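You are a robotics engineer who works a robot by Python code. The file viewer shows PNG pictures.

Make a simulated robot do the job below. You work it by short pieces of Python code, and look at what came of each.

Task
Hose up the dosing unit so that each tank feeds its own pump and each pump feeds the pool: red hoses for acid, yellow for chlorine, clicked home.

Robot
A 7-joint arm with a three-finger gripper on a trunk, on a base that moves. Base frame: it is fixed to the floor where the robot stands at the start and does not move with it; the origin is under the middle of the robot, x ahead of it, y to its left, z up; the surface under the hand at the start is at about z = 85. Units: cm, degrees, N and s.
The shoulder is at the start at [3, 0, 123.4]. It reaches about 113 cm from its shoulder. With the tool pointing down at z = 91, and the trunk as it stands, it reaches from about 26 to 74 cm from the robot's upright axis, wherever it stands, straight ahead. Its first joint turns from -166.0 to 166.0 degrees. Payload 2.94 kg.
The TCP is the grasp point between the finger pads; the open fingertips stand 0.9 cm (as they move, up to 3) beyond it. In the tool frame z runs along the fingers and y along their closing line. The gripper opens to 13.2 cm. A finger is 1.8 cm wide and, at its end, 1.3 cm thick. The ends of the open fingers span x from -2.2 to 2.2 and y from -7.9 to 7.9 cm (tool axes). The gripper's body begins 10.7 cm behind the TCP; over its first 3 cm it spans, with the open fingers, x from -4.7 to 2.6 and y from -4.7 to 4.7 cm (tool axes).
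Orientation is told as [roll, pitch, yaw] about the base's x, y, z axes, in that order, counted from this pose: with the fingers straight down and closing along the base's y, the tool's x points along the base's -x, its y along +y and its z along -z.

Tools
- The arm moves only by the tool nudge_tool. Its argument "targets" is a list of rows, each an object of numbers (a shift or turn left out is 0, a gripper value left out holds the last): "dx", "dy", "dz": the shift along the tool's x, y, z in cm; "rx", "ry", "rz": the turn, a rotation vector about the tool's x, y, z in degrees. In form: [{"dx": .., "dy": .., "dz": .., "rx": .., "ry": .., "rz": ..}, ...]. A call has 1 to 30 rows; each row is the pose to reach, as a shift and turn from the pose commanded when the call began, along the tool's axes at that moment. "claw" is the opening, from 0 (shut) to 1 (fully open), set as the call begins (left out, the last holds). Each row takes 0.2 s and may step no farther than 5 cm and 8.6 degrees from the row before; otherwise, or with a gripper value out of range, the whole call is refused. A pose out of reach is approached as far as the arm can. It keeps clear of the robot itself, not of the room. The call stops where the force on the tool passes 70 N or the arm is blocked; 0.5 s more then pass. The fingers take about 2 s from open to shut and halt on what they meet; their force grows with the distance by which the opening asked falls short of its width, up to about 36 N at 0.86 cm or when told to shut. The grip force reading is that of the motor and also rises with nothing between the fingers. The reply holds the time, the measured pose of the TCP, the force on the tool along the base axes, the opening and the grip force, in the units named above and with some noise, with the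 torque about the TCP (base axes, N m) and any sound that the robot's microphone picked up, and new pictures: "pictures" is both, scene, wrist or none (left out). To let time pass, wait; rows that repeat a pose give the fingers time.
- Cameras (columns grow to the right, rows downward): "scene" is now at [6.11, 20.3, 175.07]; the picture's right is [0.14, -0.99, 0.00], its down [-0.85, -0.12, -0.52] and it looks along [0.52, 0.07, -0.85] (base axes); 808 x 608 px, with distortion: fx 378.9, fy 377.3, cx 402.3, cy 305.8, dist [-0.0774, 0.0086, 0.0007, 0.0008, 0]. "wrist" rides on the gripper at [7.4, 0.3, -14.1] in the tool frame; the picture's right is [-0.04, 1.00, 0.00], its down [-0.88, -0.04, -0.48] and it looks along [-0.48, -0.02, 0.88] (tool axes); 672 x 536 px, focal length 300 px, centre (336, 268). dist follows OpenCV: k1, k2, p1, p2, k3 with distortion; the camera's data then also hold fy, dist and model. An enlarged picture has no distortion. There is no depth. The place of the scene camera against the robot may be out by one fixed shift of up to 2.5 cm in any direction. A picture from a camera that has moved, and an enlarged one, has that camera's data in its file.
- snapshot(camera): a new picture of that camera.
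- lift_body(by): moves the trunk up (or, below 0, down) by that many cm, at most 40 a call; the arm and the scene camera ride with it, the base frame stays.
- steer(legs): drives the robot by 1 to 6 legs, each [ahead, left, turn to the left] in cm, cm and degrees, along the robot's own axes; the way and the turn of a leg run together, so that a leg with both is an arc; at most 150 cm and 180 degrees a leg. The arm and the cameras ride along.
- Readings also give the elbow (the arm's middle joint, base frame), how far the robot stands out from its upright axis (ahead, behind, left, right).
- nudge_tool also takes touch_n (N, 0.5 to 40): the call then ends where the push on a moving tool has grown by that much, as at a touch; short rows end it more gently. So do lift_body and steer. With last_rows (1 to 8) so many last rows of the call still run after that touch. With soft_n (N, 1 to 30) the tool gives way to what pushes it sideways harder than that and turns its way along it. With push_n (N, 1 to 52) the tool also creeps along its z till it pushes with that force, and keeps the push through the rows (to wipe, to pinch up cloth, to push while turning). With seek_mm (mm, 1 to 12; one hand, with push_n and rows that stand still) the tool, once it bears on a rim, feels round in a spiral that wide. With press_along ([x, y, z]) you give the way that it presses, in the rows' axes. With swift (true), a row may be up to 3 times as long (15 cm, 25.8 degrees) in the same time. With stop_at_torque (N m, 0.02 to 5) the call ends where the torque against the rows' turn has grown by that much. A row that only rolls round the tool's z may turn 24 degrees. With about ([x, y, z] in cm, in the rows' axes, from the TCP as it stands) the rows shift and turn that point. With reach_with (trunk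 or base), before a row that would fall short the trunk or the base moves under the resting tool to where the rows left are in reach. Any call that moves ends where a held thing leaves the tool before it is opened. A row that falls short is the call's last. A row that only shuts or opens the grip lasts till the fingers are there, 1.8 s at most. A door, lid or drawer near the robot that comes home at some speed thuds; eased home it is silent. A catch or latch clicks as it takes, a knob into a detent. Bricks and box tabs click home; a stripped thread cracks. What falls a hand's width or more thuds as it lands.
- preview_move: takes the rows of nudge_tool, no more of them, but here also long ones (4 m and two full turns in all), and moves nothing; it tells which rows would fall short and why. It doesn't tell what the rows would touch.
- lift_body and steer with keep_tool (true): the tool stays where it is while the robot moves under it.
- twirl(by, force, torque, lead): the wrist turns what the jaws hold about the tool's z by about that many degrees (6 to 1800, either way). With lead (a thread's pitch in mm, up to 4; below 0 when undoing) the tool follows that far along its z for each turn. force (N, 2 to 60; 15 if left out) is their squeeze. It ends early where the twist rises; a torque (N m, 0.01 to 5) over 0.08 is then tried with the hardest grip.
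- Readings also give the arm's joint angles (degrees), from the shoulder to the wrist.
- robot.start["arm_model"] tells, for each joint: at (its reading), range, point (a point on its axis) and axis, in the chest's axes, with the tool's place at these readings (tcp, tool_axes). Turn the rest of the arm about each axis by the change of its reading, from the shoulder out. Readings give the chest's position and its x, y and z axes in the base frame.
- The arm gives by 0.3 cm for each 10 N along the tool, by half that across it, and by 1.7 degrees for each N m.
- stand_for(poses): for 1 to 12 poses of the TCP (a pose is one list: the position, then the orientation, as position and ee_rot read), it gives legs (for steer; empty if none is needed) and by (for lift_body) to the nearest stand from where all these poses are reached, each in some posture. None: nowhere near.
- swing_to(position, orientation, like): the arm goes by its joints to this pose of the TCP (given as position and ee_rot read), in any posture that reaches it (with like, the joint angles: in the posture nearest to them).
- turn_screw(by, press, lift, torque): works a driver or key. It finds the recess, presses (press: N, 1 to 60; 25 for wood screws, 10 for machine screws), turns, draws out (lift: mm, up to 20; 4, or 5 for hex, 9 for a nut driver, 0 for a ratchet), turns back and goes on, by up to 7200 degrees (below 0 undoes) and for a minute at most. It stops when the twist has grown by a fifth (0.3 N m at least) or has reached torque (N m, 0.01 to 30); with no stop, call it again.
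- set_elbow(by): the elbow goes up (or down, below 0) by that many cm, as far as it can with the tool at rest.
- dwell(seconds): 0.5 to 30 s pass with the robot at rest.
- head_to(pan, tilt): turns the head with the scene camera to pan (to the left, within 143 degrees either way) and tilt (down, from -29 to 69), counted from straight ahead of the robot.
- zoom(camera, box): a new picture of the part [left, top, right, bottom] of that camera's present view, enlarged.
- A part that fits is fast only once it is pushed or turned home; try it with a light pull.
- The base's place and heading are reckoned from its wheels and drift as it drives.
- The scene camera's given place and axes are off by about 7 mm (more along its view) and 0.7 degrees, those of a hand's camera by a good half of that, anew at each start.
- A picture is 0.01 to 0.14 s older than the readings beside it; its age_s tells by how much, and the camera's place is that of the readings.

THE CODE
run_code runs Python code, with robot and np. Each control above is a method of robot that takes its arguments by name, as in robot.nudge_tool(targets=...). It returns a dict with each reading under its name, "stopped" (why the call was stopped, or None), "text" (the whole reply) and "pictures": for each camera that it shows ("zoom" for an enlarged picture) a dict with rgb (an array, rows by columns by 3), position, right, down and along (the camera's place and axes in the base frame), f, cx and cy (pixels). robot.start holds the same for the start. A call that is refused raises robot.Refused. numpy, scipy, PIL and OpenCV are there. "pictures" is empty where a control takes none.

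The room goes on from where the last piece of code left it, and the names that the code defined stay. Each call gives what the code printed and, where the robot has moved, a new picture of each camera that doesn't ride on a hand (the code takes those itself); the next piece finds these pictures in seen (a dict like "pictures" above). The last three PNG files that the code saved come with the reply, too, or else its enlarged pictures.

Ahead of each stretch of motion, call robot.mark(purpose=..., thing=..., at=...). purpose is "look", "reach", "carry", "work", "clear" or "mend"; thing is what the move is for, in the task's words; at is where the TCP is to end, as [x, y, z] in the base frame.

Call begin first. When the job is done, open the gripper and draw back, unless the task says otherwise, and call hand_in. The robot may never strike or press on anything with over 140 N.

Request:
begin()

```text
The code runs in /workdir/runs/start0.
time: 0.0
position: [52.2, -3.45, 127.89]
ee_rot: [0.0, 0.0, 0.0]
contact_force: [-0.8, -0.4, -0.8]
ft_torque: [0.01, 0.02, 0.02]
gripper_width: 13.21
finger_force: 0.0
joint angles: [4.1, -0.6, 14.1, 98.5, 0.0, 67.9, -4.1]
elbow: [12.03, -0.61, 166.4]
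trunk travel left (down, up): [-29.8, 24.2]
robot x, y, heading: [-0.02, -0.17, 0.1]
stands out: [57.0, 27.0, 28.4, 27.0]
chest position: [0.46, 0.22, 123.28]
chest axes: [[1.0, 0.0, -0.0035], [0.0, 1.0, -0.0008], [0.0035, 0.0008, 1.0]]
head pan, tilt: [7.8, 58.5]
at 0 s; pictures: scene
```

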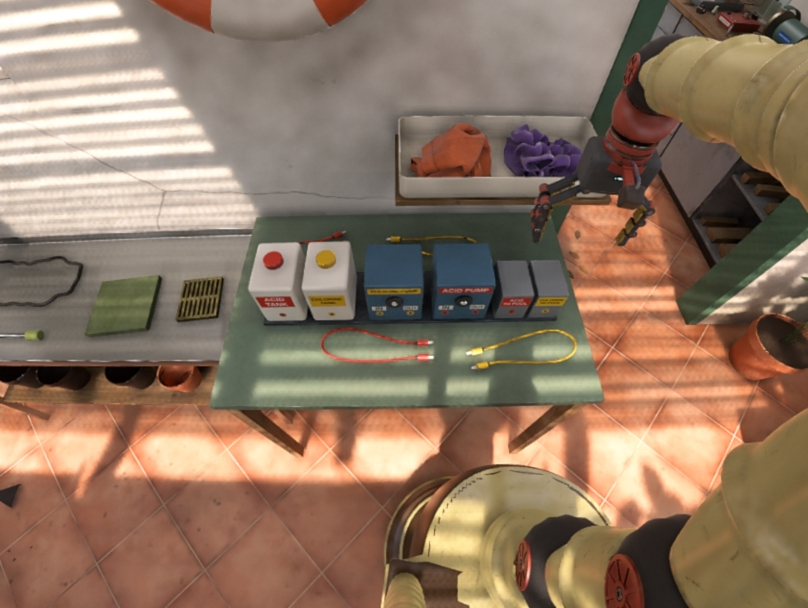

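```python
from PIL import Image
import cv2, json
print(robot.start.keys())
print(robot.start['arm_model'])
s=robot.start['pictures']['scene']
print({k:v for k,v in s.items() if k!='rgb'})
def save(p,name):
    Image.fromarray(p['rgb']).save(name)
z1=robot.zoom(camera='scene',box=[230,200,430,350])['pictures']['zoom']
z2=robot.zoom(camera='scene',box=[400,200,600,350])['pictures']['zoom']
w=robot.snapshot(camera='wrist')['pictures']['wrist']
print({k:v for k,v in z1.items() if k!='rgb'}, z1['rgb'].shape)
print({k:v for k,v in w.items() if k!='rgb'})
save(z1,'a.png');save(z2,'b.png');save(w,'c.png')
```

```text
dict_keys(['stopped', 'text', 'time', 'position', 'ee_rot', 'contact_force', 'ft_torque', 'gripper_width', 'finger_force', 'joint angles', 'elbow', 'trunk travel left (down, up)', 'robot x, y, heading', 'stands out', 'chest position', 'chest axes', 'head pan, tilt', 'pictures', 'arm_model'])
{'at': [4.1, -0.63, 14.06, 98.47, 0.01, 67.95, -4.1], 'range': [[-164.0, 164.0], [-84.0, 118.0], [-26.0, 95.0], [2.0, 147.0], [-164.0, 164.0], [-115.0, 115.0], [-172.0, 172.0]], 'point': [[2.63, -0.08, -17.68], [2.57, -0.09, 0.12], [2.24, -0.09, 22.47], [11.38, -0.77, 43.29], [25.16, -1.76, 42.26], [51.17, -3.61, 31.88], [51.21, -3.6, 24.88]], 'axis': [[0.0035, 0.0008, -1.0], [0.0715, 0.9974, 0.001], [0.0715, 0.9974, 0.001], [0.0715, 0.9974, 0.001], [0.9267, -0.0661, -0.3699], [0.0715, 0.9974, 0.0011], [0.006, 0.0007, -1.0]], 'slides': [False, False, False, False, False, False, False], 'tcp': [51.33, -3.59, 5.08], 'tool_axes': [[-1.0, 0.0, -0.006], [0.0, 1.0, 0.0007], [0.006, 0.0007, -1.0]]}
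{'position': array([  6.11,  20.3 , 175.07]), 'right': array([ 1.359e-01, -9.907e-01,  3.000e-04]), 'down': array([-0.8463, -0.1163, -0.5198]), 'along': array([ 0.515 ,  0.0704, -0.8543]), 'f': 378.9, 'cx': 402.3, 'cy': 305.8, 'fy': 377.3, 'dist': array([-0.0774,  0.0086,  0.0007,  0.0008,  0.    ]), 'model': 'radial', 'age_s': 0.108}
{'position': array([  6.11,  20.3 , 175.07]), 'right': array([ 1.359e-01, -9.907e-01,  3.000e-04]), 'down': array([-0.8463, -0.1163, -0.5198]), 'along': array([ 0.515 ,  0.0704, -0.8543]), 'f': 1497.5, 'cx': 697.8, 'cy': 430.4, 'age_s': 0.108} (609, 808, 3)
{'position': array([ 44.76,  -3.05, 141.91]), 'right': array([4.300e-02, 9.991e-01, 2.000e-04]), 'down': array([ 0.8787, -0.0379,  0.4758]), 'along': array([ 0.4754, -0.0203, -0.8795]), 'f': 300.3, 'cx': 336.0, 'cy': 268.0, 'age_s': 0.098}
at 0 s; pictures: a.png, b.png, c.png
```

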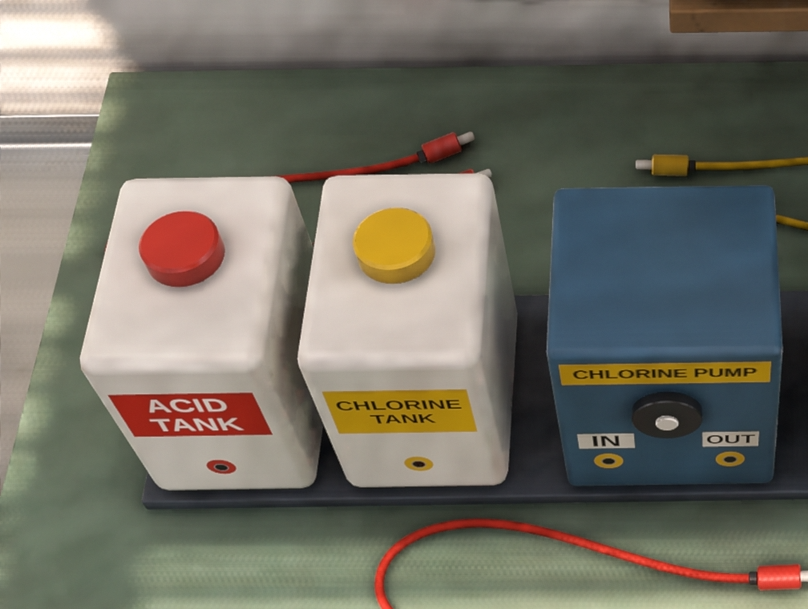

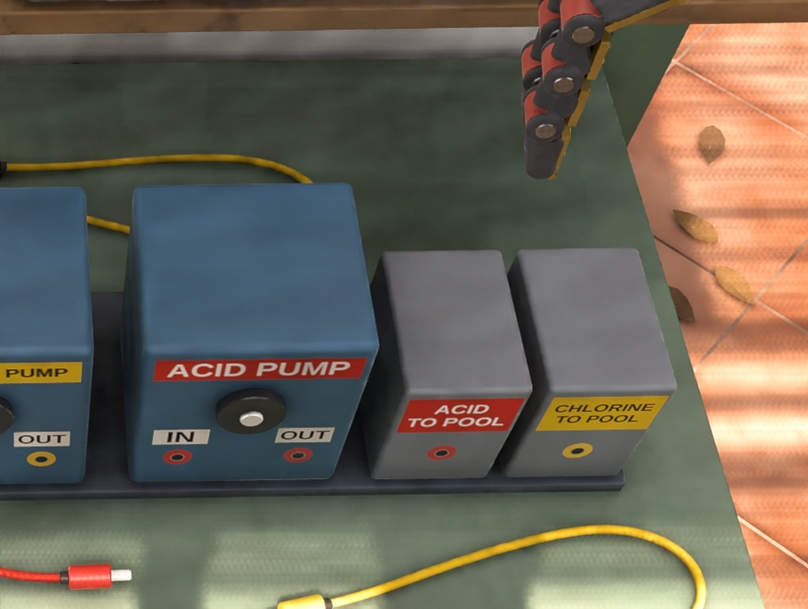

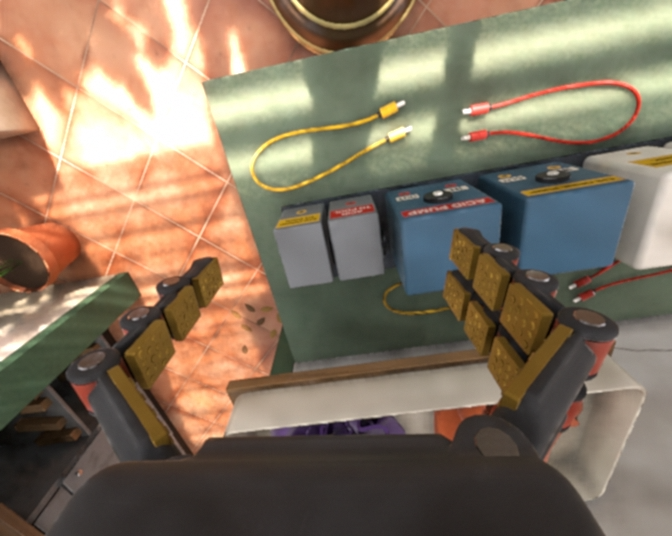

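```python
def ray(p,u,v):
    if 'dist' in p and p.get('dist') is not None:
        K=np.array([[p['f'],0,p['cx']],[0,p.get('fy',p['f']),p['cy']],[0,0,1]])
        x,y=cv2.undistortPoints(np.array([[[u,v]]],float),K,np.array(p['dist'],float))[0,0]
    else:
        x=(u-p['cx'])/p['f'];y=(v-p['cy'])/p['f']
    d=np.array(p['along'])+x*np.array(p['right'])+y*np.array(p['down'])
    return np.array(p['position'],float),d/np.linalg.norm(d)
def onz(p,u,v,z):
    o,d=ray(p,u,v);return o+d*(z-o[2])/d[2]
def tri(*rs):
    A=np.zeros((3,3));b=np.zeros(3)
    for o,d in rs:
        M=np.eye(3)-np.outer(d,d);A+=M;b+=M@o
    X=np.linalg.solve(A,b)
    return X,[round(float(np.linalg.norm(np.cross(X-o,d))),2) for o,d in rs]
def proj(p,X):
    r=np.array(X,float)-p['position']
    x,y,z=r@p['right'],r@p['down'],r@p['along']
    x/=z;y/=z
    if p.get('dist') is not None:
        k1,k2,p1,p2,k3=p['dist'];r2=x*x+y*y;k=1+k1*r2+k2*r2*r2
        x,y=x*k+2*p1*x*y+p2*(r2+2*x*x),y*k+p1*(r2+2*y*y)+2*p2*x*y
    return np.array([p['cx']+p['f']*x,p['cy']+p.get('fy',p['f'])*y])
def Z(cam,box,name=None):
    p=robot.zoom(camera=cam,box=[int(b) for b in box])['pictures']['zoom']
    if name: save(p,name)
    return p
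np.set_printoptions(precision=2,suppress=True)
s0=s;w0=w
z3=Z('scene',[400,310,520,400],'a.png')
z4=Z('wrist',[370,70,510,180],'b.png')
z5=Z('wrist',[532,220,672,330],'c.png')
```

```text
at 0 s; pictures: a.png, b.png, c.png
```

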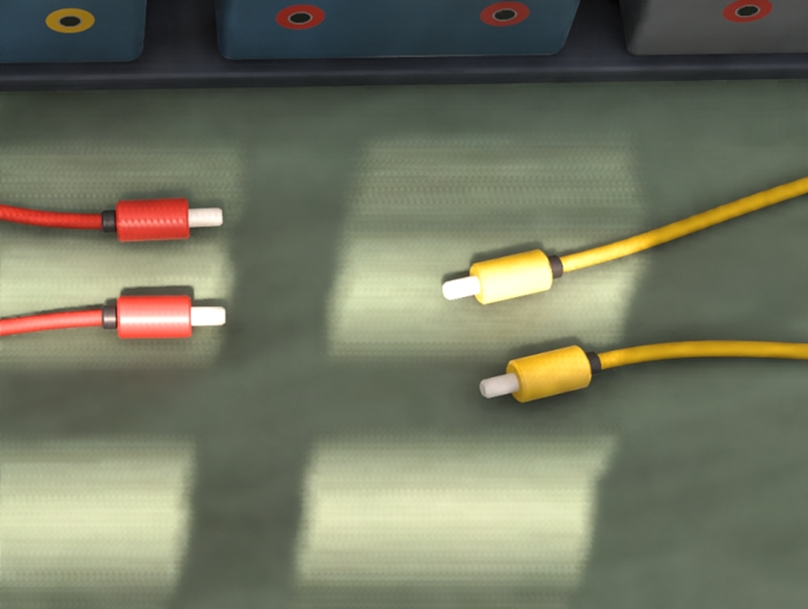

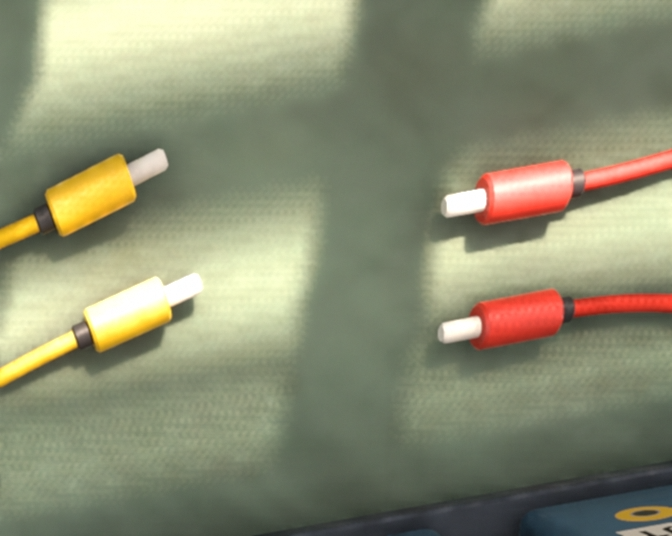

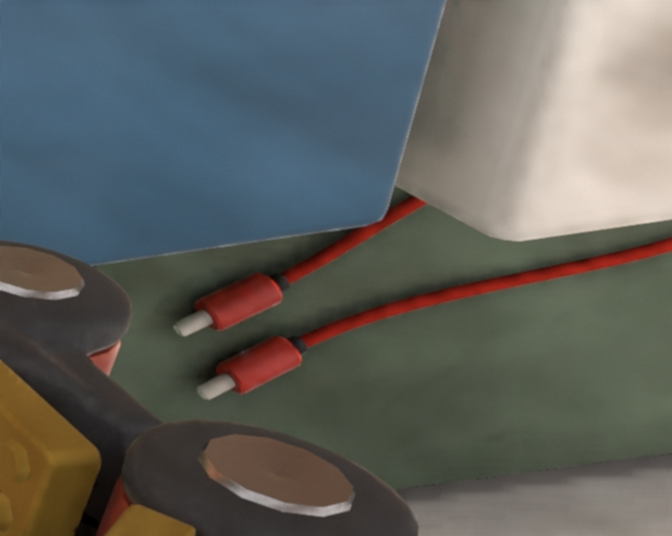

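```python
for n,a,b in [('R near tip',(224,316),(443,206)),('R far tip',(222,217),(439,333)),('Y far tip',(444,290),(201,283)),('Y near tip',(481,389),(166,159)),
  ('R near body',(154,317),(526,192)),('R far body',(153,220),(518,319)),('Y far body',(512,277),(128,314)),('Y near body',(550,374),(91,195))]:
    print(n,tri(ray(z3,*a),ray(z4,*b)), onz(z3,*a,85.7), onz(z4,*b,85.7))
print('Rb far tip',tri(ray(z1,473,136),ray(z5,199,393)),onz(z1,473,136,85.7),onz(z5,199,393,85.7))
print('Rb near tip',tri(ray(z1,492,173),ray(z5,175,329)),onz(z5,175,329,85.7))
print('table corner',tri(ray(s0,604,401),ray(w0,204,82)))
for uv in [(211,407),(604,401),(256,216),(550,212)]: print(onz(s0,*uv,85))
z6=Z('wrist',[260,160,400,300],'a.png')
z7=Z('wrist',[380,130,672,330],'b.png')
z8=Z('scene',[380,100,610,260],'c.png')
```

```text
R near tip (array([46.4 , 17.88, 84.98]), [0.35, 0.35]) [45.8  17.66 85.7 ] [46.62 17.89 85.7 ]
R far tip (array([50.51, 18.33, 85.16]), [0.33, 0.33]) [49.97 18.13 85.7 ] [50.69 18.38 85.7 ]
Y far tip (array([48.5 ,  9.55, 85.24]), [0.34, 0.34]) [48.03  9.36 85.7 ] [48.69  9.7  85.7 ]
Y near tip (array([44.55,  8.  , 85.33]), [0.36, 0.36]) [44.15  7.78 85.7 ] [44.77  8.21 85.7 ]
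R near body (array([46.02, 20.6 , 85.07]), [0.43, 0.43]) [45.39 20.31 85.7 ] [46.31 20.68 85.7 ]
R far body (array([50.11, 21.06, 85.12]), [0.41, 0.41]) [49.47 20.8  85.7 ] [50.35 21.14 85.7 ]
Y far body (array([49.39,  6.97, 85.28]), [0.35, 0.35]) [48.94  6.79 85.7 ] [49.58  7.17 85.7 ]
Y near body (array([45.53,  5.45, 85.33]), [0.38, 0.38]) [45.11  5.22 85.7 ] [45.75  5.7  85.7 ]
Rb far tip (array([86.14, 49.56, 84.69]), [0.46, 0.46]) [84.65 49.05 85.7 ] [85.96 48.99 85.7 ]
Rb near tip (array([82.45, 47.23, 84.73]), [0.43, 0.43]) [82.3  46.71 85.7 ]
table corner (array([ 40.26, -25.13,  84.1 ]), [0.6, 0.6])
[25.22 70.17 85.  ]
[ 39.84 -25.32  85.  ]
[88.54 80.63 85.  ]
[103.68 -16.17  85.  ]
at 0 s; pictures: a.png, b.png, c.png
```

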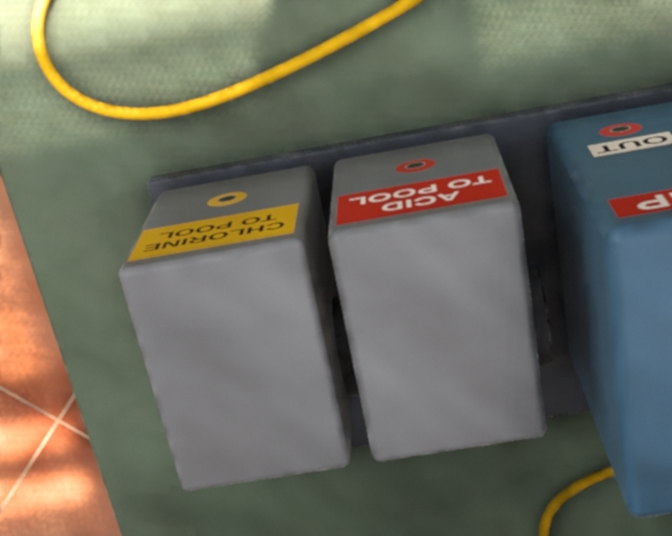

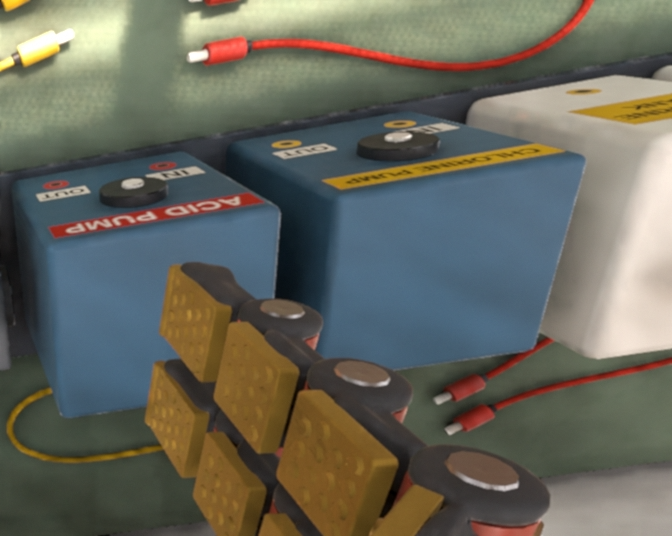

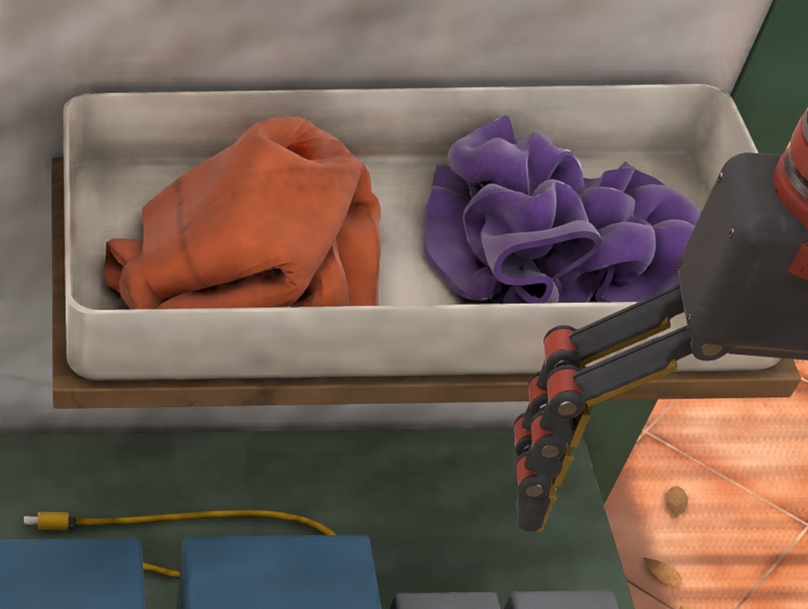

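```python
pts={}
for n,(pa,a),(pb,b) in [
 ('ClPool',(z2,(577,450)),(z6,(227,199))),('AcPool',(z2,(442,452)),(z6,(415,166))),('AcOut',(z2,(298,455)),(z6,(620,130))),
 ('AcIn',(z2,(177,457)),(z7,(162,166))),('ClOut',(z2,(40,459)),(z7,(286,144))),('ClIn',(z1,(608,461)),(z7,(400,124))),('ClTank',(z1,(418,464)),(z7,(583,91))),
 ('ClPool top FR',(z2,(677,390)),(z6,(121,270))),('ClPool top BR',(z2,(638,250)),(z6,(183,488))),
 ('AcPump top FL',(z2,(140,352)),(z7,(279,207))),('AcPump top BR',(z2,(351,184)),(z7,(62,414))),
 ('ClPump top FL',(z1,(549,355)),(z7,(583,157))),('ClPump top BL',(z1,(556,189)),(z7,(534,349))),
 ('ClTank top BR',(z1,(487,176)),(z7,(597,357))),
 ('plate FR top',(z2,(624,484)),(z6,(148,180))),
 ('shelf FR bottom',(z8,(797,396)),(w0,(231,381))),
 ]:
    X,e=tri(ray(pa,*a),ray(pb,*b));pts[n]=X;print(n,X,e)
z9=Z('wrist',[200,320,400,460],'a.png')
z10=Z('wrist',[500,330,672,510],'b.png')
```

```text
ClPool [ 61.07 -10.03  90.07] [0.17, 0.17]
AcPool [59.94 -1.25 89.76] [0.19, 0.19]
AcOut [58.74  8.17 89.32] [0.24, 0.24]
AcIn [57.67 16.15 89.08] [0.27, 0.27]
ClOut [56.44 25.23 88.88] [0.31, 0.31]
ClIn [55.26 33.21 88.93] [0.39, 0.39]
ClTank [53.47 45.77 88.77] [0.46, 0.46]
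ClPool top FR [ 61.55 -13.75  97.46] [0.2, 0.2]
ClPool top BR [ 71.97 -12.2   97.91] [0.05, 0.05]
AcPump top FL [ 57.67  19.43 100.68] [0.14, 0.14]
AcPump top BR [ 71.63   7.15 101.69] [0.02, 0.02]
ClPump top FL [ 55.15  36.1  101.  ] [0.34, 0.34]
ClPump top BL [ 67.68  37.95 101.29] [0.34, 0.34]
ClTank top BR [ 68.58  42.7  100.92] [0.44, 0.44]
plate FR top [ 61.1  -14.33  86.44] [0.17, 0.17]
shelf FR bottom [ 68.68 -14.57 120.94] [0.16, 0.16]
at 0 s; pictures: a.png, b.png
```

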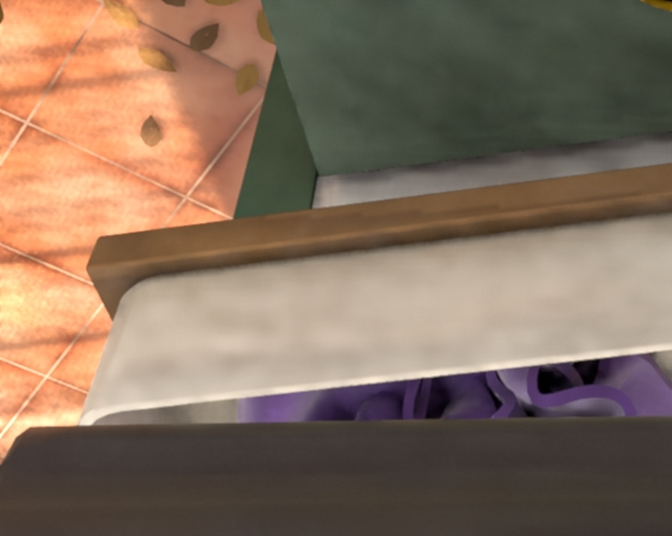

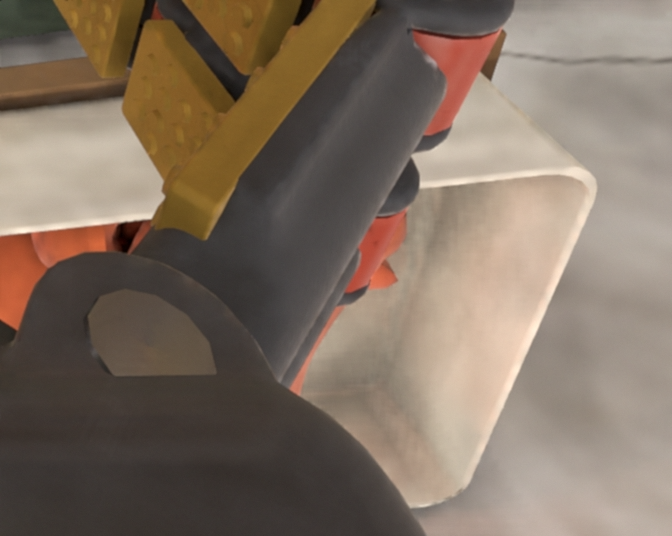

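```python
from scipy.spatial.transform import Rotation as Rot, Slerp
YAW=8.0; O=np.array([56.44,25.23,0])
def Rz(a): return Rot.from_euler('z',a,degrees=True).as_matrix()
def toU(X): return Rz(YAW).T@(np.array(X,float)-O)
def frU(U): return Rz(YAW)@np.array(U,float)+O
for k,v in pts.items(): print(k,toU(v))
print('shelf FL bottom',toU(onz(z8,55,407,121)),'FR',toU(onz(z8,797,396,121)))
print('shelf FL top', tri(ray(z8,55,391),ray(z10,506,35)), 'tray FL top', tri(ray(z8,72,305),ray(z10,590,172)),'tray BL top', tri(ray(z8,68,98),ray(z10,462,490)))
print('shelf BL',toU(onz(z8,52,159,123)))
print('Yb far tip',toU(onz(z1,636,165,85.2)),'body',toU(onz(z1,670,165,85.2)))
print('Yb near hose',toU(onz(z2,88,219,84.7)),toU(onz(z2,128,230,84.7)))
print('Rb',toU([86.14,49.56,84.7]),toU([82.45,47.23,84.7]), toU(onz(z1,107,245,84.7)))
print('robot',toU([0,0,0]))
for uv in [(211,407),(604,401),(256,216),(550,212)]: print(toU(onz(s0,*uv,84.4)))
za=Z('scene',[515,130,675,255],'a.png')
zb=Z('wrist',[60,240,260,460],'b.png')
zc=Z('scene',[305,300,595,400],'c.png')
```

```text
ClPool [ -0.32 -35.57  90.07]
AcPool [ -0.22 -26.71  89.76]
AcOut [ -0.1  -17.21  89.32]
AcIn [-0.05 -9.16 89.08]
ClOut [-0.    0.   88.88]
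ClIn [-0.06  8.07 88.93]
ClTank [-0.08 20.75 88.77]
ClPool top FR [ -0.37 -39.31  97.46]
ClPool top BR [ 10.17 -39.22  97.91]
AcPump top FL [  0.41  -5.91 100.68]
AcPump top BR [ 12.52 -20.01 101.69]
ClPump top FL [  0.24  10.94 101.  ]
ClPump top BL [ 12.9   11.03 101.29]
ClTank top BR [ 14.45  15.62 100.92]
plate FR top [ -0.89 -39.83  86.44]
shelf FR bottom [  6.58 -41.11 120.94]
shelf FL bottom [  5.96   3.22 121.  ] FR [  6.75 -41.13 121.  ]
shelf FL top (array([ 72.03,  30.84, 113.06]), [0.29, 0.29]) tray FL top (array([ 73.58,  29.85, 118.94]), [0.11, 0.11]) tray BL top (array([ 95.84,  33.24, 119.23]), [0.09, 0.09])
shelf BL [ 26.96   3.51 123.  ]
Yb far tip [28.63  6.7  85.2 ] body [28.62  4.03 85.2 ]
Yb near hose [23.68 -4.26 84.7 ] [22.58 -7.32 84.7 ]
Rb [32.8  19.96 84.7 ] [28.82 18.17 84.7 ] [21.17 46.99 84.7 ]
robot [-59.4  -17.13   0.  ]
[-24.49  49.16  84.4 ]
[-23.29 -48.08  84.4 ]
[40.09 50.71 84.4 ]
[ 41.63 -47.9   84.4 ]
at 0 s; pictures: a.png, b.png, c.png
```

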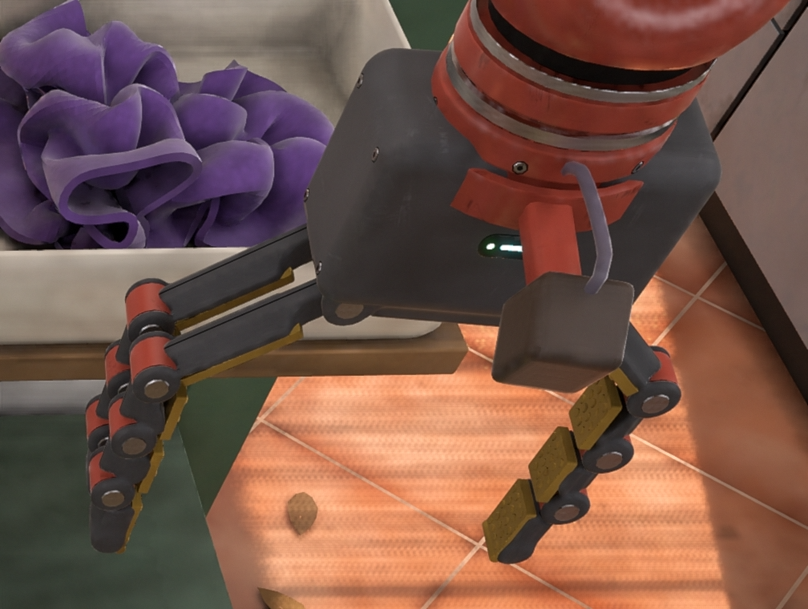

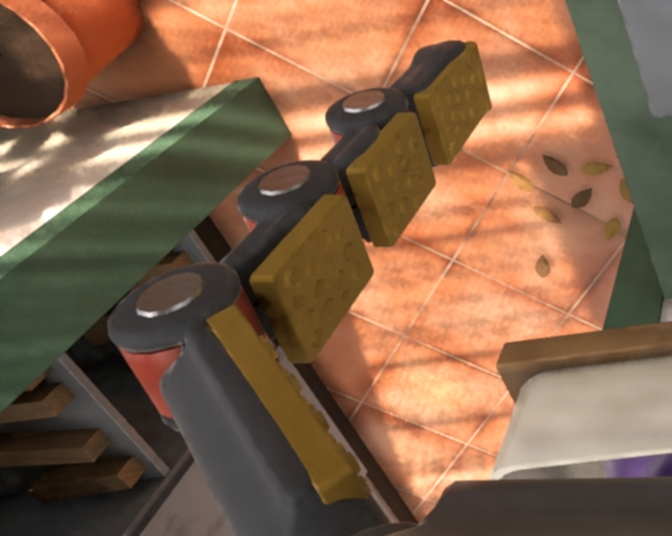

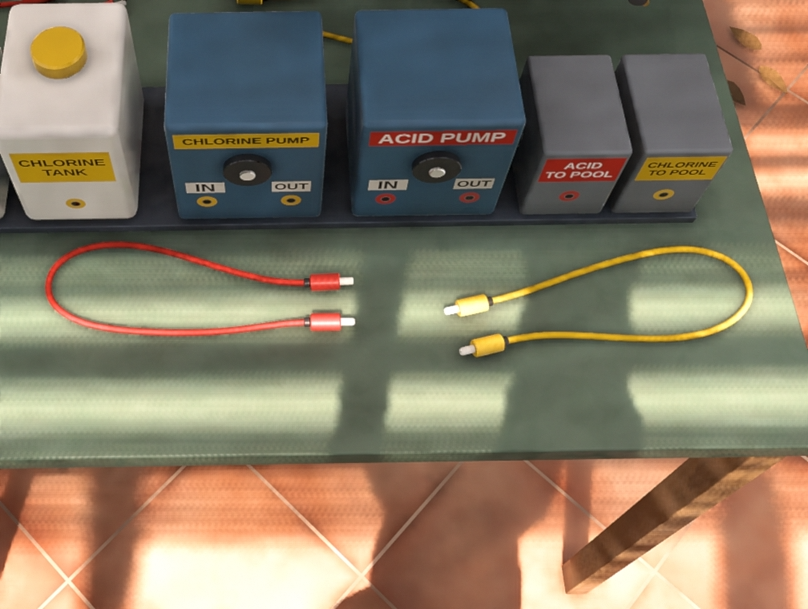

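```python
R0=np.diag([-1.,1,-1])
def e2R(e): return Rot.from_euler('xyz',e,degrees=True).as_matrix()@R0
def R2e(R): return Rot.from_matrix(R@R0.T).as_euler('xyz',degrees=True)
def Rgrip(head,tilt=0,roll=0):
    # head: base yaw of pin direction; tilt>0: body leans back from the pin; roll about the pin axis (>0: body leans to the right of the pin direction)
    return Rz(head)@Rot.from_euler('x',roll,degrees=True).as_matrix()@Rot.from_euler('y',-tilt,degrees=True).as_matrix()@R0
print(Rgrip(0,10),Rgrip(0,0,10))
AM=robot.start['arm_model']
def fk(q,chest=None,axes=None):
    T=np.eye(4);P=[]
    for i in range(7):
        p=np.array(AM['point'][i]);a=np.array(AM['axis'][i]);a=a/np.linalg.norm(a)
        P.append(T[:3,:3]@p+T[:3,3])
        R=Rot.from_rotvec(a*np.radians(q[i]-AM['at'][i])).as_matrix()
        M=np.eye(4);M[:3,:3]=R;M[:3,3]=p-R@p;T=T@M
    P.append(T[:3,:3]@np.array(AM['tcp'])+T[:3,3]);P=np.array(P)
    Rt=T[:3,:3]@np.array(AM['tool_axes']).T
    if chest is not None:
        A=np.array(axes).T;P=P@A.T+np.array(chest);Rt=A@Rt
    return P,Rt
st=robot.start
print(fk(st['joint angles'],st['chest position'],st['chest axes'])[0])
print(fk([0,80,0,2,0,60,0]))
def pose(U,head,tilt=0,roll=0): return list(map(float,frU(U)))+list(map(float,R2e(Rgrip(head+YAW,tilt,roll))))
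print('acid tank', toU(onz(z1,221,466,88.8)))
front=[pose([-2,33.3,91],0,8),pose([-2,-35.6,91],0,8),pose([-11,-2,87],-90,8),pose([-13,-19,87],105,8),pose([-20,0,87],0,8)]
print(robot.stand_for(poses=front)['text'])
for p in front: print(robot.stand_for(poses=[p])['text'])
print(robot.stand_for(poses=[pose([27.2,21.4,87],-63,8)])['text'])
print(robot.stand_for(poses=[pose([27.2,21.4,87],-63,8,8)])['text'])
print(robot.stand_for(poses=[pose([28.6,4,87],90,-18)])['text'])
print(robot.stand_for(poses=front+[pose([27.2,21.4,87],-63,8),pose([28.6,4,87],90,-18,-8)])['text'])
# hose lengths
def L(p,uv,z): 
    X=np.array([toU(onz(p,*a,z)) for a in uv]);return np.linalg.norm(np.diff(X,axis=0),axis=1).sum(),X[:,:2]
print(L(zc,[(305,283),(270,280),(230,269),(190,256),(150,247),(115,244),(80,250),(58,265),(48,285),(54,305),(75,320),(110,329),(160,333),(210,331),(260,325),(305,322)],84.7))
print(L(zc,[(494,300),(530,291),(570,276),(620,259),(660,250),(695,249),(725,258),(744,275),(750,295),(742,315),(715,330),(670,338),(620,338),(560,335),(510,340)],84.7))
```

```text
[[-0.98  0.    0.17]
 [ 0.    1.    0.  ]
 [-0.17  0.   -0.98]] [[-1.    0.    0.  ]
 [ 0.    0.98  0.17]
 [ 0.    0.17 -0.98]]
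[[  3.03   0.13 105.59]
 [  3.03   0.13 123.39]
 [  2.79   0.15 145.74]
 [ 12.03  -0.52 166.52]
 [ 25.8   -1.51 165.42]
 [ 51.76  -3.37 154.9 ]
 [ 51.77  -3.36 147.9 ]
 [ 51.8   -3.37 128.1 ]]
(array([[  2.63,  -0.08, -17.68],
       [  2.57,  -0.09,   0.12],
       [ 24.57,  -0.09,   4.09],
       [ 47.32,  -0.1 ,   3.96],
       [ 59.81,  -0.11,   9.95],
       [ 87.58,  -0.1 ,  13.95],
       [ 91.91,  -0.1 ,   8.45],
       [104.15,  -0.09,  -7.11]]), array([[-0.79, -0.  ,  0.62],
       [ 0.  ,  1.  ,  0.  ],
       [-0.62,  0.  , -0.79]]))
acid tank [-0.71 33.62 88.8 ]
legs: [[0.0, 7.5, 0.0]]
by: 0.0
legs: [[7.5, 0.0, 0.0]]
by: 0.0
legs: []
by: 0.0
legs: []
by: 0.0
legs: []
by: 0.0
legs: []
by: 0.0
legs: [[22.5, 15.0, 0.0]]
by: 10.0
legs: [[22.5, 7.5, 0.0]]
by: 10.0
legs: [[22.5, 15.0, 0.0]]
by: 10.0
legs: [[7.5, 37.5, 0.0]]
by: 0.0
(np.float64(54.29080478261434), array([[ -7.12,  -1.55],
       [ -6.79,   1.82],
       [ -5.6 ,   5.7 ],
       [ -4.17,   9.63],
       [ -3.17,  13.6 ],
       [ -2.82,  17.06],
       [ -3.48,  20.45],
       [ -5.11,  22.44],
       [ -7.26,  23.18],
       [ -9.36,  22.38],
       [-10.91,  20.24],
       [-11.84,  16.87],
       [-12.25,  12.15],
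       [-12.07,   7.47],
       [-11.47,   2.78],
       [-11.18,  -1.47]]))
(np.float64(53.749696069963896), array([[ -8.97, -19.55],
       [ -8.04, -23.12],
       [ -6.46, -27.2 ],
       [ -4.63, -32.37],
       [ -3.66, -36.47],
       [ -3.56, -39.93],
       [ -4.56, -42.65],
       [ -6.4 , -44.06],
       [ -8.53, -44.12],
       [-10.6 , -42.85],
       [-12.12, -39.95],
       [-12.91, -35.56],
       [-12.89, -30.88],
       [-12.57, -25.32],
       [-13.06, -20.57]]))
at 0 s; pictures: scene
```

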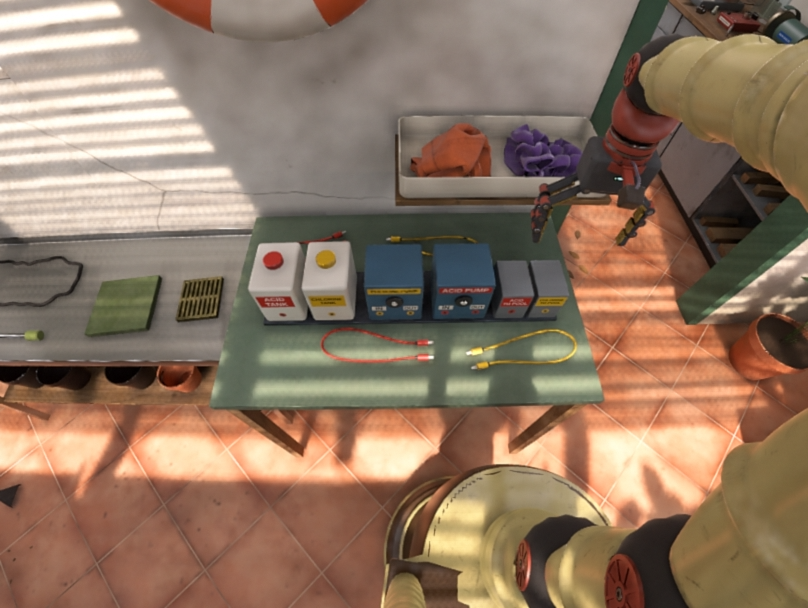

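```python
from math import comb
class S: pass
S.p=np.array(st['position'],float);S.R=e2R(st['ee_rot']);S.last=st
def bez(P,t):
    n=len(P)-1;return sum(comb(n,i)*t**i*(1-t)**(n-i)*np.array(P[i],float) for i in range(n+1))
def row(p,R):
    d=S.R.T@(np.array(p)-S.p);r=Rot.from_matrix(S.R.T@R).as_rotvec(degrees=True)
    return dict(zip(['dx','dy','dz','rx','ry','rz'],[round(float(x),3) for x in list(d)+list(r)]))
def plan(p,R=None,via=(),vs=4.0,ws=8.0,rwin=(0,1),Rvia=(),nmin=2):
    R=S.R if R is None else R
    P=[S.p]+[np.array(v,float) for v in via]+[np.array(p,float)]
    Rs=Rot.from_matrix([S.R]+list(Rvia)+[R])
    angs=np.r_[0,np.cumsum([max(1e-6,(Rs[i].inv()*Rs[i+1]).magnitude()) for i in range(len(Rs)-1)])]
    sl=Slerp(angs/angs[-1],Rs)
    ts=np.linspace(0,1,401);X=np.array([bez(P,t) for t in ts])
    k=np.clip((ts-rwin[0])/(rwin[1]-rwin[0]),0,1)
    c=np.maximum(np.linalg.norm(np.diff(X,axis=0),axis=1)/vs,np.diff(k)*np.degrees(angs[-1])/ws)+1e-9
    C=np.r_[0,np.cumsum(c)]
    n=nmin
    while True:
        w=np.minimum(1,np.minimum(np.arange(1,n+1),np.arange(n,0,-1))/2.5)
        if w.sum()>=C[-1]: break
        n+=1
    tt=np.interp(np.cumsum(w)/w.sum()*C[-1],C,ts)
    return [(bez(P,t),sl(np.clip((t-rwin[0])/(rwin[1]-rwin[0]),0,1)).as_matrix()) for t in tt]
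def rep(r):
    S.last=r
    print('t',r['time'],'stop',r['stopped'],'U',toU(r['position']),'rot',r['ee_rot'],'F',Rz(YAW).T@np.array(r['contact_force']),'w',r['gripper_width'],'ff',r['finger_force'],'q',r['joint angles'])
    ex=[k for k in r if k not in st and k!='pictures']
    if ex: print({k:r[k] for k in ex})
def sync(r=None):
    r=r or S.last;S.p=np.array(r['position'],float);S.R=e2R(r['ee_rot'])
def run(path,**kw):
    for i in range(0,len(path),30):
        seg=path[i:i+30]
        r=robot.nudge_tool(targets=[row(*x) for x in seg],**kw);kw.pop('claw',None)
        S.p,S.R=np.array(seg[-1][0]),seg[-1][1];rep(r)
        e=np.array(r['position'])-S.p
        print('  err',Rz(YAW).T@e,Rot.from_matrix(e2R(r['ee_rot'])@S.R.T).as_rotvec(degrees=True))
        if r['stopped'] or np.linalg.norm(e)>1.5:
            print(r['text']);sync(r);break
    return r
def prev(path):
    idx=np.unique(np.linspace(0,len(path)-1,min(30,len(path))).round().astype(int))
    print(robot.preview_move(targets=[row(*path[i]) for i in idx])['text'])
def mark(pur,thing,at): robot.mark(purpose=pur,thing=thing,at=[round(float(x),1) for x in at])
prev([(frU([-2,33.6,91]),Rgrip(YAW,8))])
prev([(frU([10,25,100]),Rgrip(YAW,0))])
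R=Rgrip(-81.5,8)
G=np.array([46.15,21.55,85.2])
p=G-R[:,2]*9.5
path=plan(p,R,via=[p+np.array([-2,-2,14])],rwin=(0,0.9));print(len(path));prev(path)
mark('reach','near plug of the front red hose',G-R[:,2]*2.3)
r=run(path,claw=0.23,pictures='both')
w1=r['pictures']['wrist'];save(w1,'a.png')
c=proj(r['pictures']['scene'],S.p);s1=Z('scene',[c[0]-60,c[1]-45,c[0]+60,c[1]+45],'b.png')
w1z=Z('wrist',[256,170,416,298],'c.png')
```

```text
every row is in reach
every row is in reach
14
every row is in reach
t 4.0 stop None U [-10.65  -0.79  94.8 ] rot [-0.1, -8.1, -81.3] F [0.41 0.04 0.5 ] w 3.08 ff 0.0 q [-32.1, 15.5, 35.3, 100.3, -13.7, 32.8, 125.3]
{"joints allow a turn about the tool's z of": [40.0, -300.0]}
  err [0.06 0.1  0.19] [-0.11  0.08  0.19]
at 4 s; pictures: scene, a.png, b.png, c.png
```

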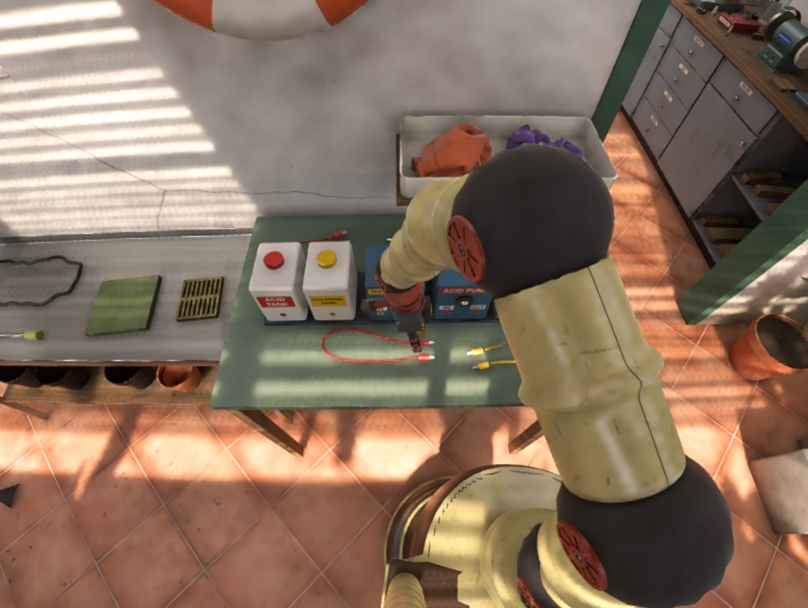

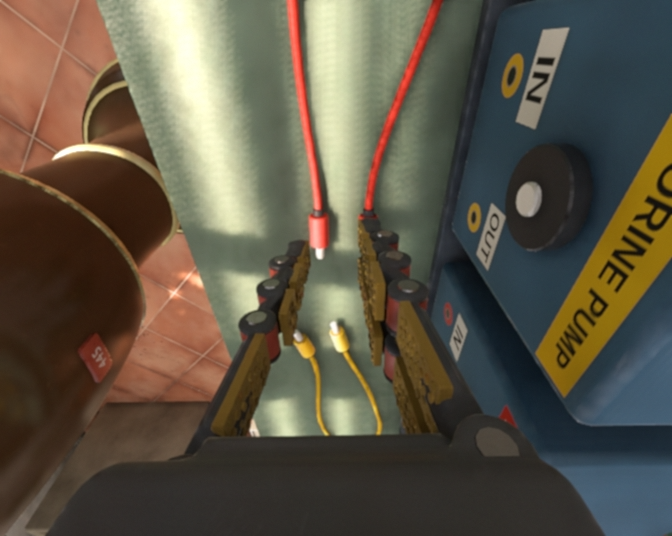

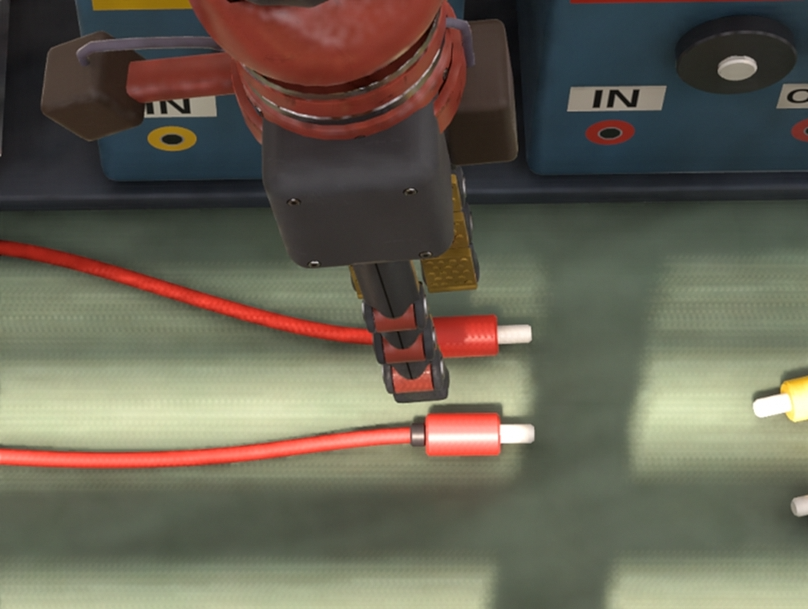

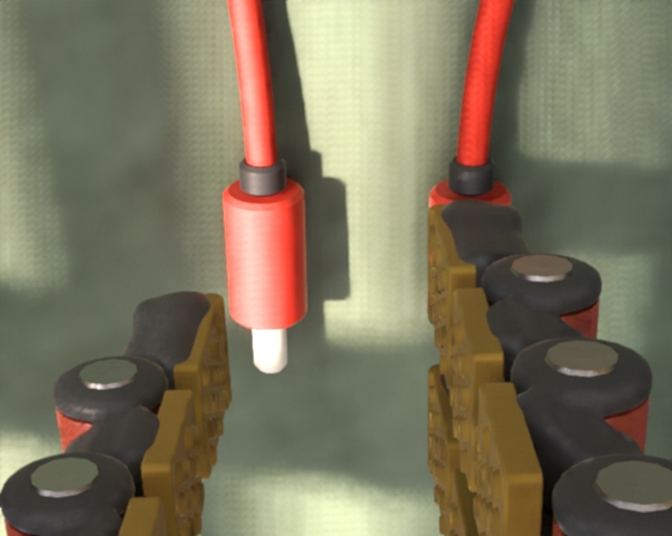

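```python
def toolray(p,u,v,r=None):
    r=r or S.last;o,d=ray(p,u,v);R=e2R(r['ee_rot']);return R.T@(o-np.array(r['position'])),R.T@d
def onpl(o,d,ax,val): return o+d*(val-o[ax])/d[ax]
r1=r
for n,uv,x in [('single',(222,296),0.9),('rear',(429,207),2.2),('front',(428,367),-0.4)]:
    print(n,onpl(*toolray(w1z,*uv),0,x))
print('open single near',onpl(*toolray(zb,475,43,st),0,0.9),onpl(*toolray(zb,475,43,st),1,-6.6),'far',onpl(*toolray(zb,492,104,st),0,-0.9),onpl(*toolray(zb,492,104,st),1,-6.6))
print('open rear near',onpl(*toolray(z7,169,266,st),0,2.2),onpl(*toolray(z7,169,266,st),1,6.6),'front far',onpl(*toolray(z7,145,420,st),0,-2.2),onpl(*toolray(z7,145,420,st),1,6.6))
w1a=Z('wrist',[440,20,612,280],'a.png')
w1b=Z('wrist',[280,280,480,400],'b.png')
w1c=Z('wrist',[500,300,672,470],'c.png')
```

```text
single [ 0.9  -1.44  1.05]
rear [2.2  1.23 0.47]
front [-0.4   1.25  1.35]
open single near [ 0.9  -5.94 -0.33] [ 0.22 -6.6   1.1 ] far [-0.9  -6.15  0.2 ] [-1.47 -6.6   1.16]
open rear near [ 2.2   5.6  -0.99] [1.19 6.6  1.52] front far [-2.2   5.99  0.03] [-3.25  6.6   1.56]
at 4 s; pictures: a.png, b.png, c.png
```

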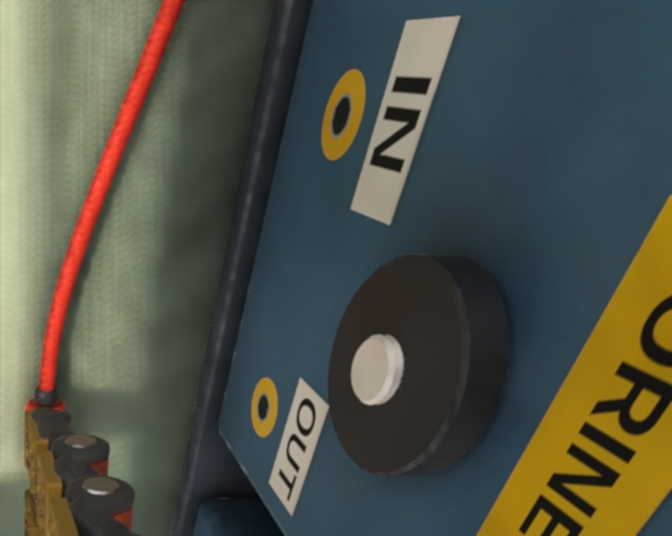

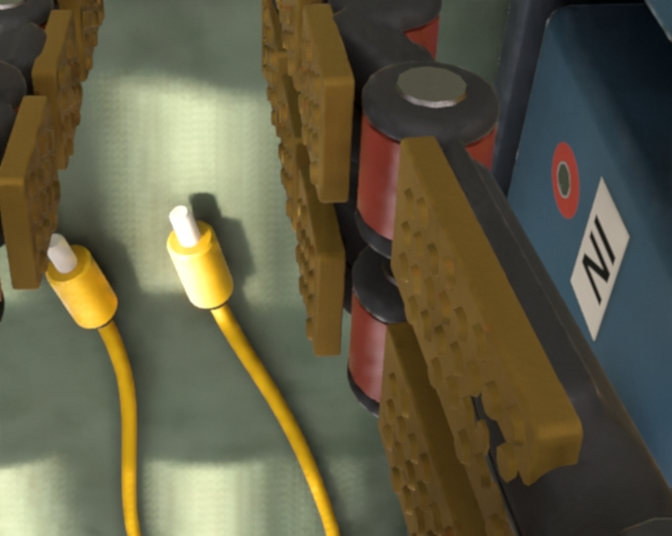

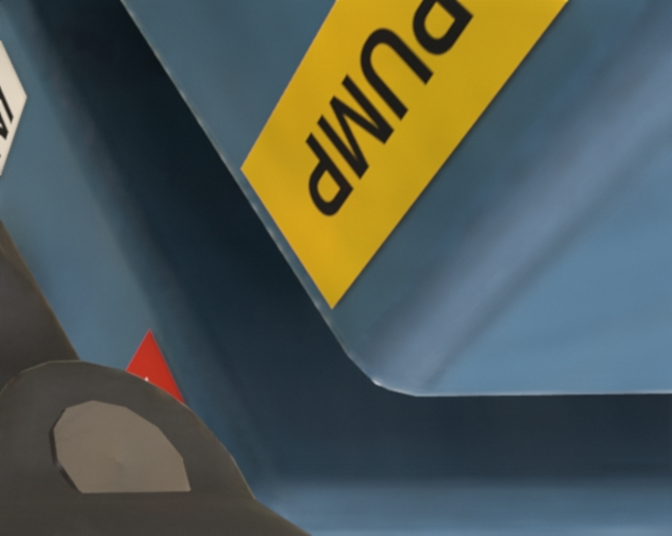

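```python
from scipy.optimize import least_squares
OBS=[];TOBS=[]
def ob(name,cam,p,uv,r): OBS.append((name,cam,ray(p,*uv),r))
def tob(fn,cam,p,uv,r): TOBS.append((fn,cam,ray(p,*uv),r))
for n,(pa,a),(pb,b) in [
 ('ClPool',(z2,(577,450)),(z6,(227,199))),('AcPool',(z2,(442,452)),(z6,(415,166))),('AcOut',(z2,(298,455)),(z6,(620,130))),
 ('AcIn',(z2,(177,457)),(z7,(162,166))),('ClOut',(z2,(40,459)),(z7,(286,144))),('ClIn',(z1,(608,461)),(z7,(400,124))),('ClTank',(z1,(418,464)),(z7,(583,91))),
 ('Rn tip',(z3,(223,316)),(z4,(445,206))),('Rf tip',(z3,(221,217)),(z4,(441,333))),('Yf tip',(z3,(446,290)),(z4,(200,283))),('Yn tip',(z3,(483,389)),(z4,(165,159))),
 ('Rn body',(z3,(154,317)),(z4,(526,192))),('Rf body',(z3,(153,220)),(z4,(518,319))),('Yf body',(z3,(512,277)),(z4,(128,314))),('Yn body',(z3,(550,374)),(z4,(91,195))),
 ('Rbf tip',(z1,(472,136)),(z5,(201,392))),('Rbn tip',(z1,(491,173)),(z5,(177,328))),
 ('lab TR',(z1,(771,362)),(z7,(335,191))),('lab BR',(z1,(769,382)),(z7,(323,180)))]:
    ob(n,'s',pa,a,st);ob(n,'w',pb,b,st)
for n,p,uv in [('ClIn',w1a,(343,115)),('ClOut',w1a,(264,407)),('AcIn',w1b,(565,180)),('Rn tip',w1z,(270,366)),('Rn body',w1z,(265,256)),('Yf body',w1b,(200,264)),('Yn body',w1b,(81,286)),('Yf tip',w1b,(180,215)),('lab TR',w1c,(332,308)),('lab BR',w1c,(242,170))]:
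    ob(n,'w',p,uv,r1)
for n,uv in [('ClIn',(172,139)),('AcIn',(610,132)),('Rn tip',(532,434)),('Rf tip',(530,334)),('Rn body',(463,434))]: ob(n,'s',s1,uv,r1)
tob(lambda zt:(0.87,-6.6,0.9),'w',zb,(475,43),st);tob(lambda zt:(-0.87,-6.6,0.9),'w',zb,(492,104),st)
tob(lambda zt:(2.17,6.6,0.9),'w',z7,(169,266),st);tob(lambda zt:(-2.17,6.6,0.9),'w',z7,(145,420),st)
tob(lambda zt:(0.87,-6.6,0.9),'s',za,(494,561),st);tob(lambda zt:(-0.87,-6.6,0.9),'s',za,(483,528),st)
tob(lambda zt:(0.87,-1.54,zt),'w',w1z,(222,296),r1);tob(lambda zt:(2.17,1.54,zt),'w',w1z,(429,207),r1);tob(lambda zt:(-0.43,1.54,zt),'w',w1z,(428,367),r1)
tob(lambda zt:(-0.43,1.54,zt),'s',s1,(424,293),r1);tob(lambda zt:(-2.17,1.54,zt),'s',s1,(476,289),r1)
CAL=np.zeros(13);CAL[12]=2.8
def corr(cam,od,r,c=None):
    c=CAL if c is None else c;o,d=od
    if cam=='w':
        R=e2R(r['ee_rot']);return o+R@c[0:3],Rot.from_rotvec(R@c[3:6],degrees=True).apply(d)
    R=Rz(r['robot x, y, heading'][2]);return o+R@c[6:9],Rot.from_rotvec(R@c[9:12],degrees=True).apply(d)
SOCK=['AcTank','ClTank','ClIn','ClOut','AcIn','AcOut','AcPool','ClPool']
def BA(verbose=True):
    global CAL,PT
    names=sorted({o[0] for o in OBS})
    X0=np.array([tri(*[corr(o[1],o[2],o[3]) for o in OBS if o[0]==n])[0] for n in names])
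    def res(x):
        c=x[:13];X=x[13:].reshape(-1,3);out=[c[0:3]/0.4,c[3:6]/0.4,c[6:9]/1.3,c[9:12]/0.7]
        for n,cam,od,r in OBS:
            o,d=corr(cam,od,r,c);v=X[names.index(n)]-o;out.append(np.cross(v,d)/(0.04+0.0015*np.linalg.norm(v)))
        for fn,cam,od,r in TOBS:
            o,d=corr(cam,od,r,c);v=np.array(r['position'])+e2R(r['ee_rot'])@np.array(fn(c[12]))-o;out.append(np.cross(v,d)/(0.08 if cam=='w' else 0.2))
        zs=np.array([X[names.index(n)][2] for n in SOCK if n in names]);out.append((zs-zs.mean())/0.15)
        zs=np.array([X[i][2] for i,n in enumerate(names) if n.endswith('tip') or n.endswith('body')]);out.append((zs-zs.mean())/0.15)
        return np.concatenate(out)
    sol=least_squares(res,np.r_[CAL,X0.ravel()],loss='soft_l1')
    CAL=sol.x[:13];PT=dict(zip(names,sol.x[13:].reshape(-1,3)))
    sd=np.sqrt(np.diag(np.linalg.inv(sol.jac.T@sol.jac)))
    print('CAL',CAL,'\nsd',sd[:13],'rms',np.sqrt(np.mean(sol.fun**2)))
    if verbose:
        for i,n in enumerate(names): print(n,toU(PT[n]),sd[13+3*i:16+3*i])
        e=np.linalg.norm(sol.fun[12:12+3*(len(OBS)+len(TOBS))].reshape(-1,3),axis=1);print(e)
BA()
```

```text
CAL [ 0.77  0.14 -0.51  0.32  0.33 -0.63  0.26 -0.28 -0.02  0.4   0.33 -0.2
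  2.69] 
sd [0.08 0.08 0.1  0.14 0.18 0.25 0.53 0.59 0.32 0.3  0.34 0.34 0.15] rms 0.28090451607371636
AcIn [-1.25 -8.98 89.92] [0.09 0.12 0.17]
AcOut [ -1.15 -16.94  89.93] [0.15 0.14 0.23]
AcPool [ -1.08 -26.42  89.94] [0.17 0.15 0.23]
ClIn [-1.38  7.97 89.96] [0.13 0.09 0.21]
ClOut [-1.33  0.   89.94] [0.1  0.1  0.19]
ClPool [ -1.01 -35.37  89.94] [0.19 0.17 0.24]
ClTank [-1.5  20.43 89.94] [0.18 0.2  0.23]
Rbf tip [30.65 19.77 85.93] [0.24 0.34 0.22]
Rbn tip [26.8  18.01 85.93] [0.23 0.31 0.22]
Rf body [-7.96 -3.12 85.93] [0.13 0.15 0.21]
Rf tip [-7.92 -5.81 85.94] [0.12 0.13 0.21]
Rn body [-12.03  -3.06  85.95] [0.07 0.1  0.17]
Rn tip [-12.06  -5.73  85.93] [0.07 0.11 0.17]
Yf body [-10.5  -16.81  85.84] [0.1  0.13 0.17]
Yf tip [-11.09 -14.27  85.96] [0.09 0.13 0.17]
Yn body [-14.51 -17.8   85.87] [0.11 0.13 0.17]
Yn tip [-15.13 -15.24  85.94] [0.14 0.14 0.21]
lab BR [-1.37 -2.24 99.28] [0.1  0.11 0.13]
lab TR [ -1.21  -2.46 101.26] [0.1  0.12 0.13]
[0.16 0.1  0.08 0.04 0.12 0.07 0.17 0.18 0.43 0.15 0.13 0.18 0.24 0.18
 0.2  0.15 0.16 0.19 0.1  0.2  0.29 0.18 0.18 0.33 0.32 0.24 0.38 0.2
 0.41 0.19 0.17 0.17 0.14 0.12 0.9  0.56 0.13 0.3  0.09 0.11 0.2  0.11
 0.11 0.47 0.4  0.18 0.21 0.19 0.08 0.17 0.18 0.14 0.16 0.23 0.7  0.66
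 0.92 0.27 0.47 0.35 0.58 0.54 0.53 0.58]
at 4 s; pictures: none, as the robot has not moved
```

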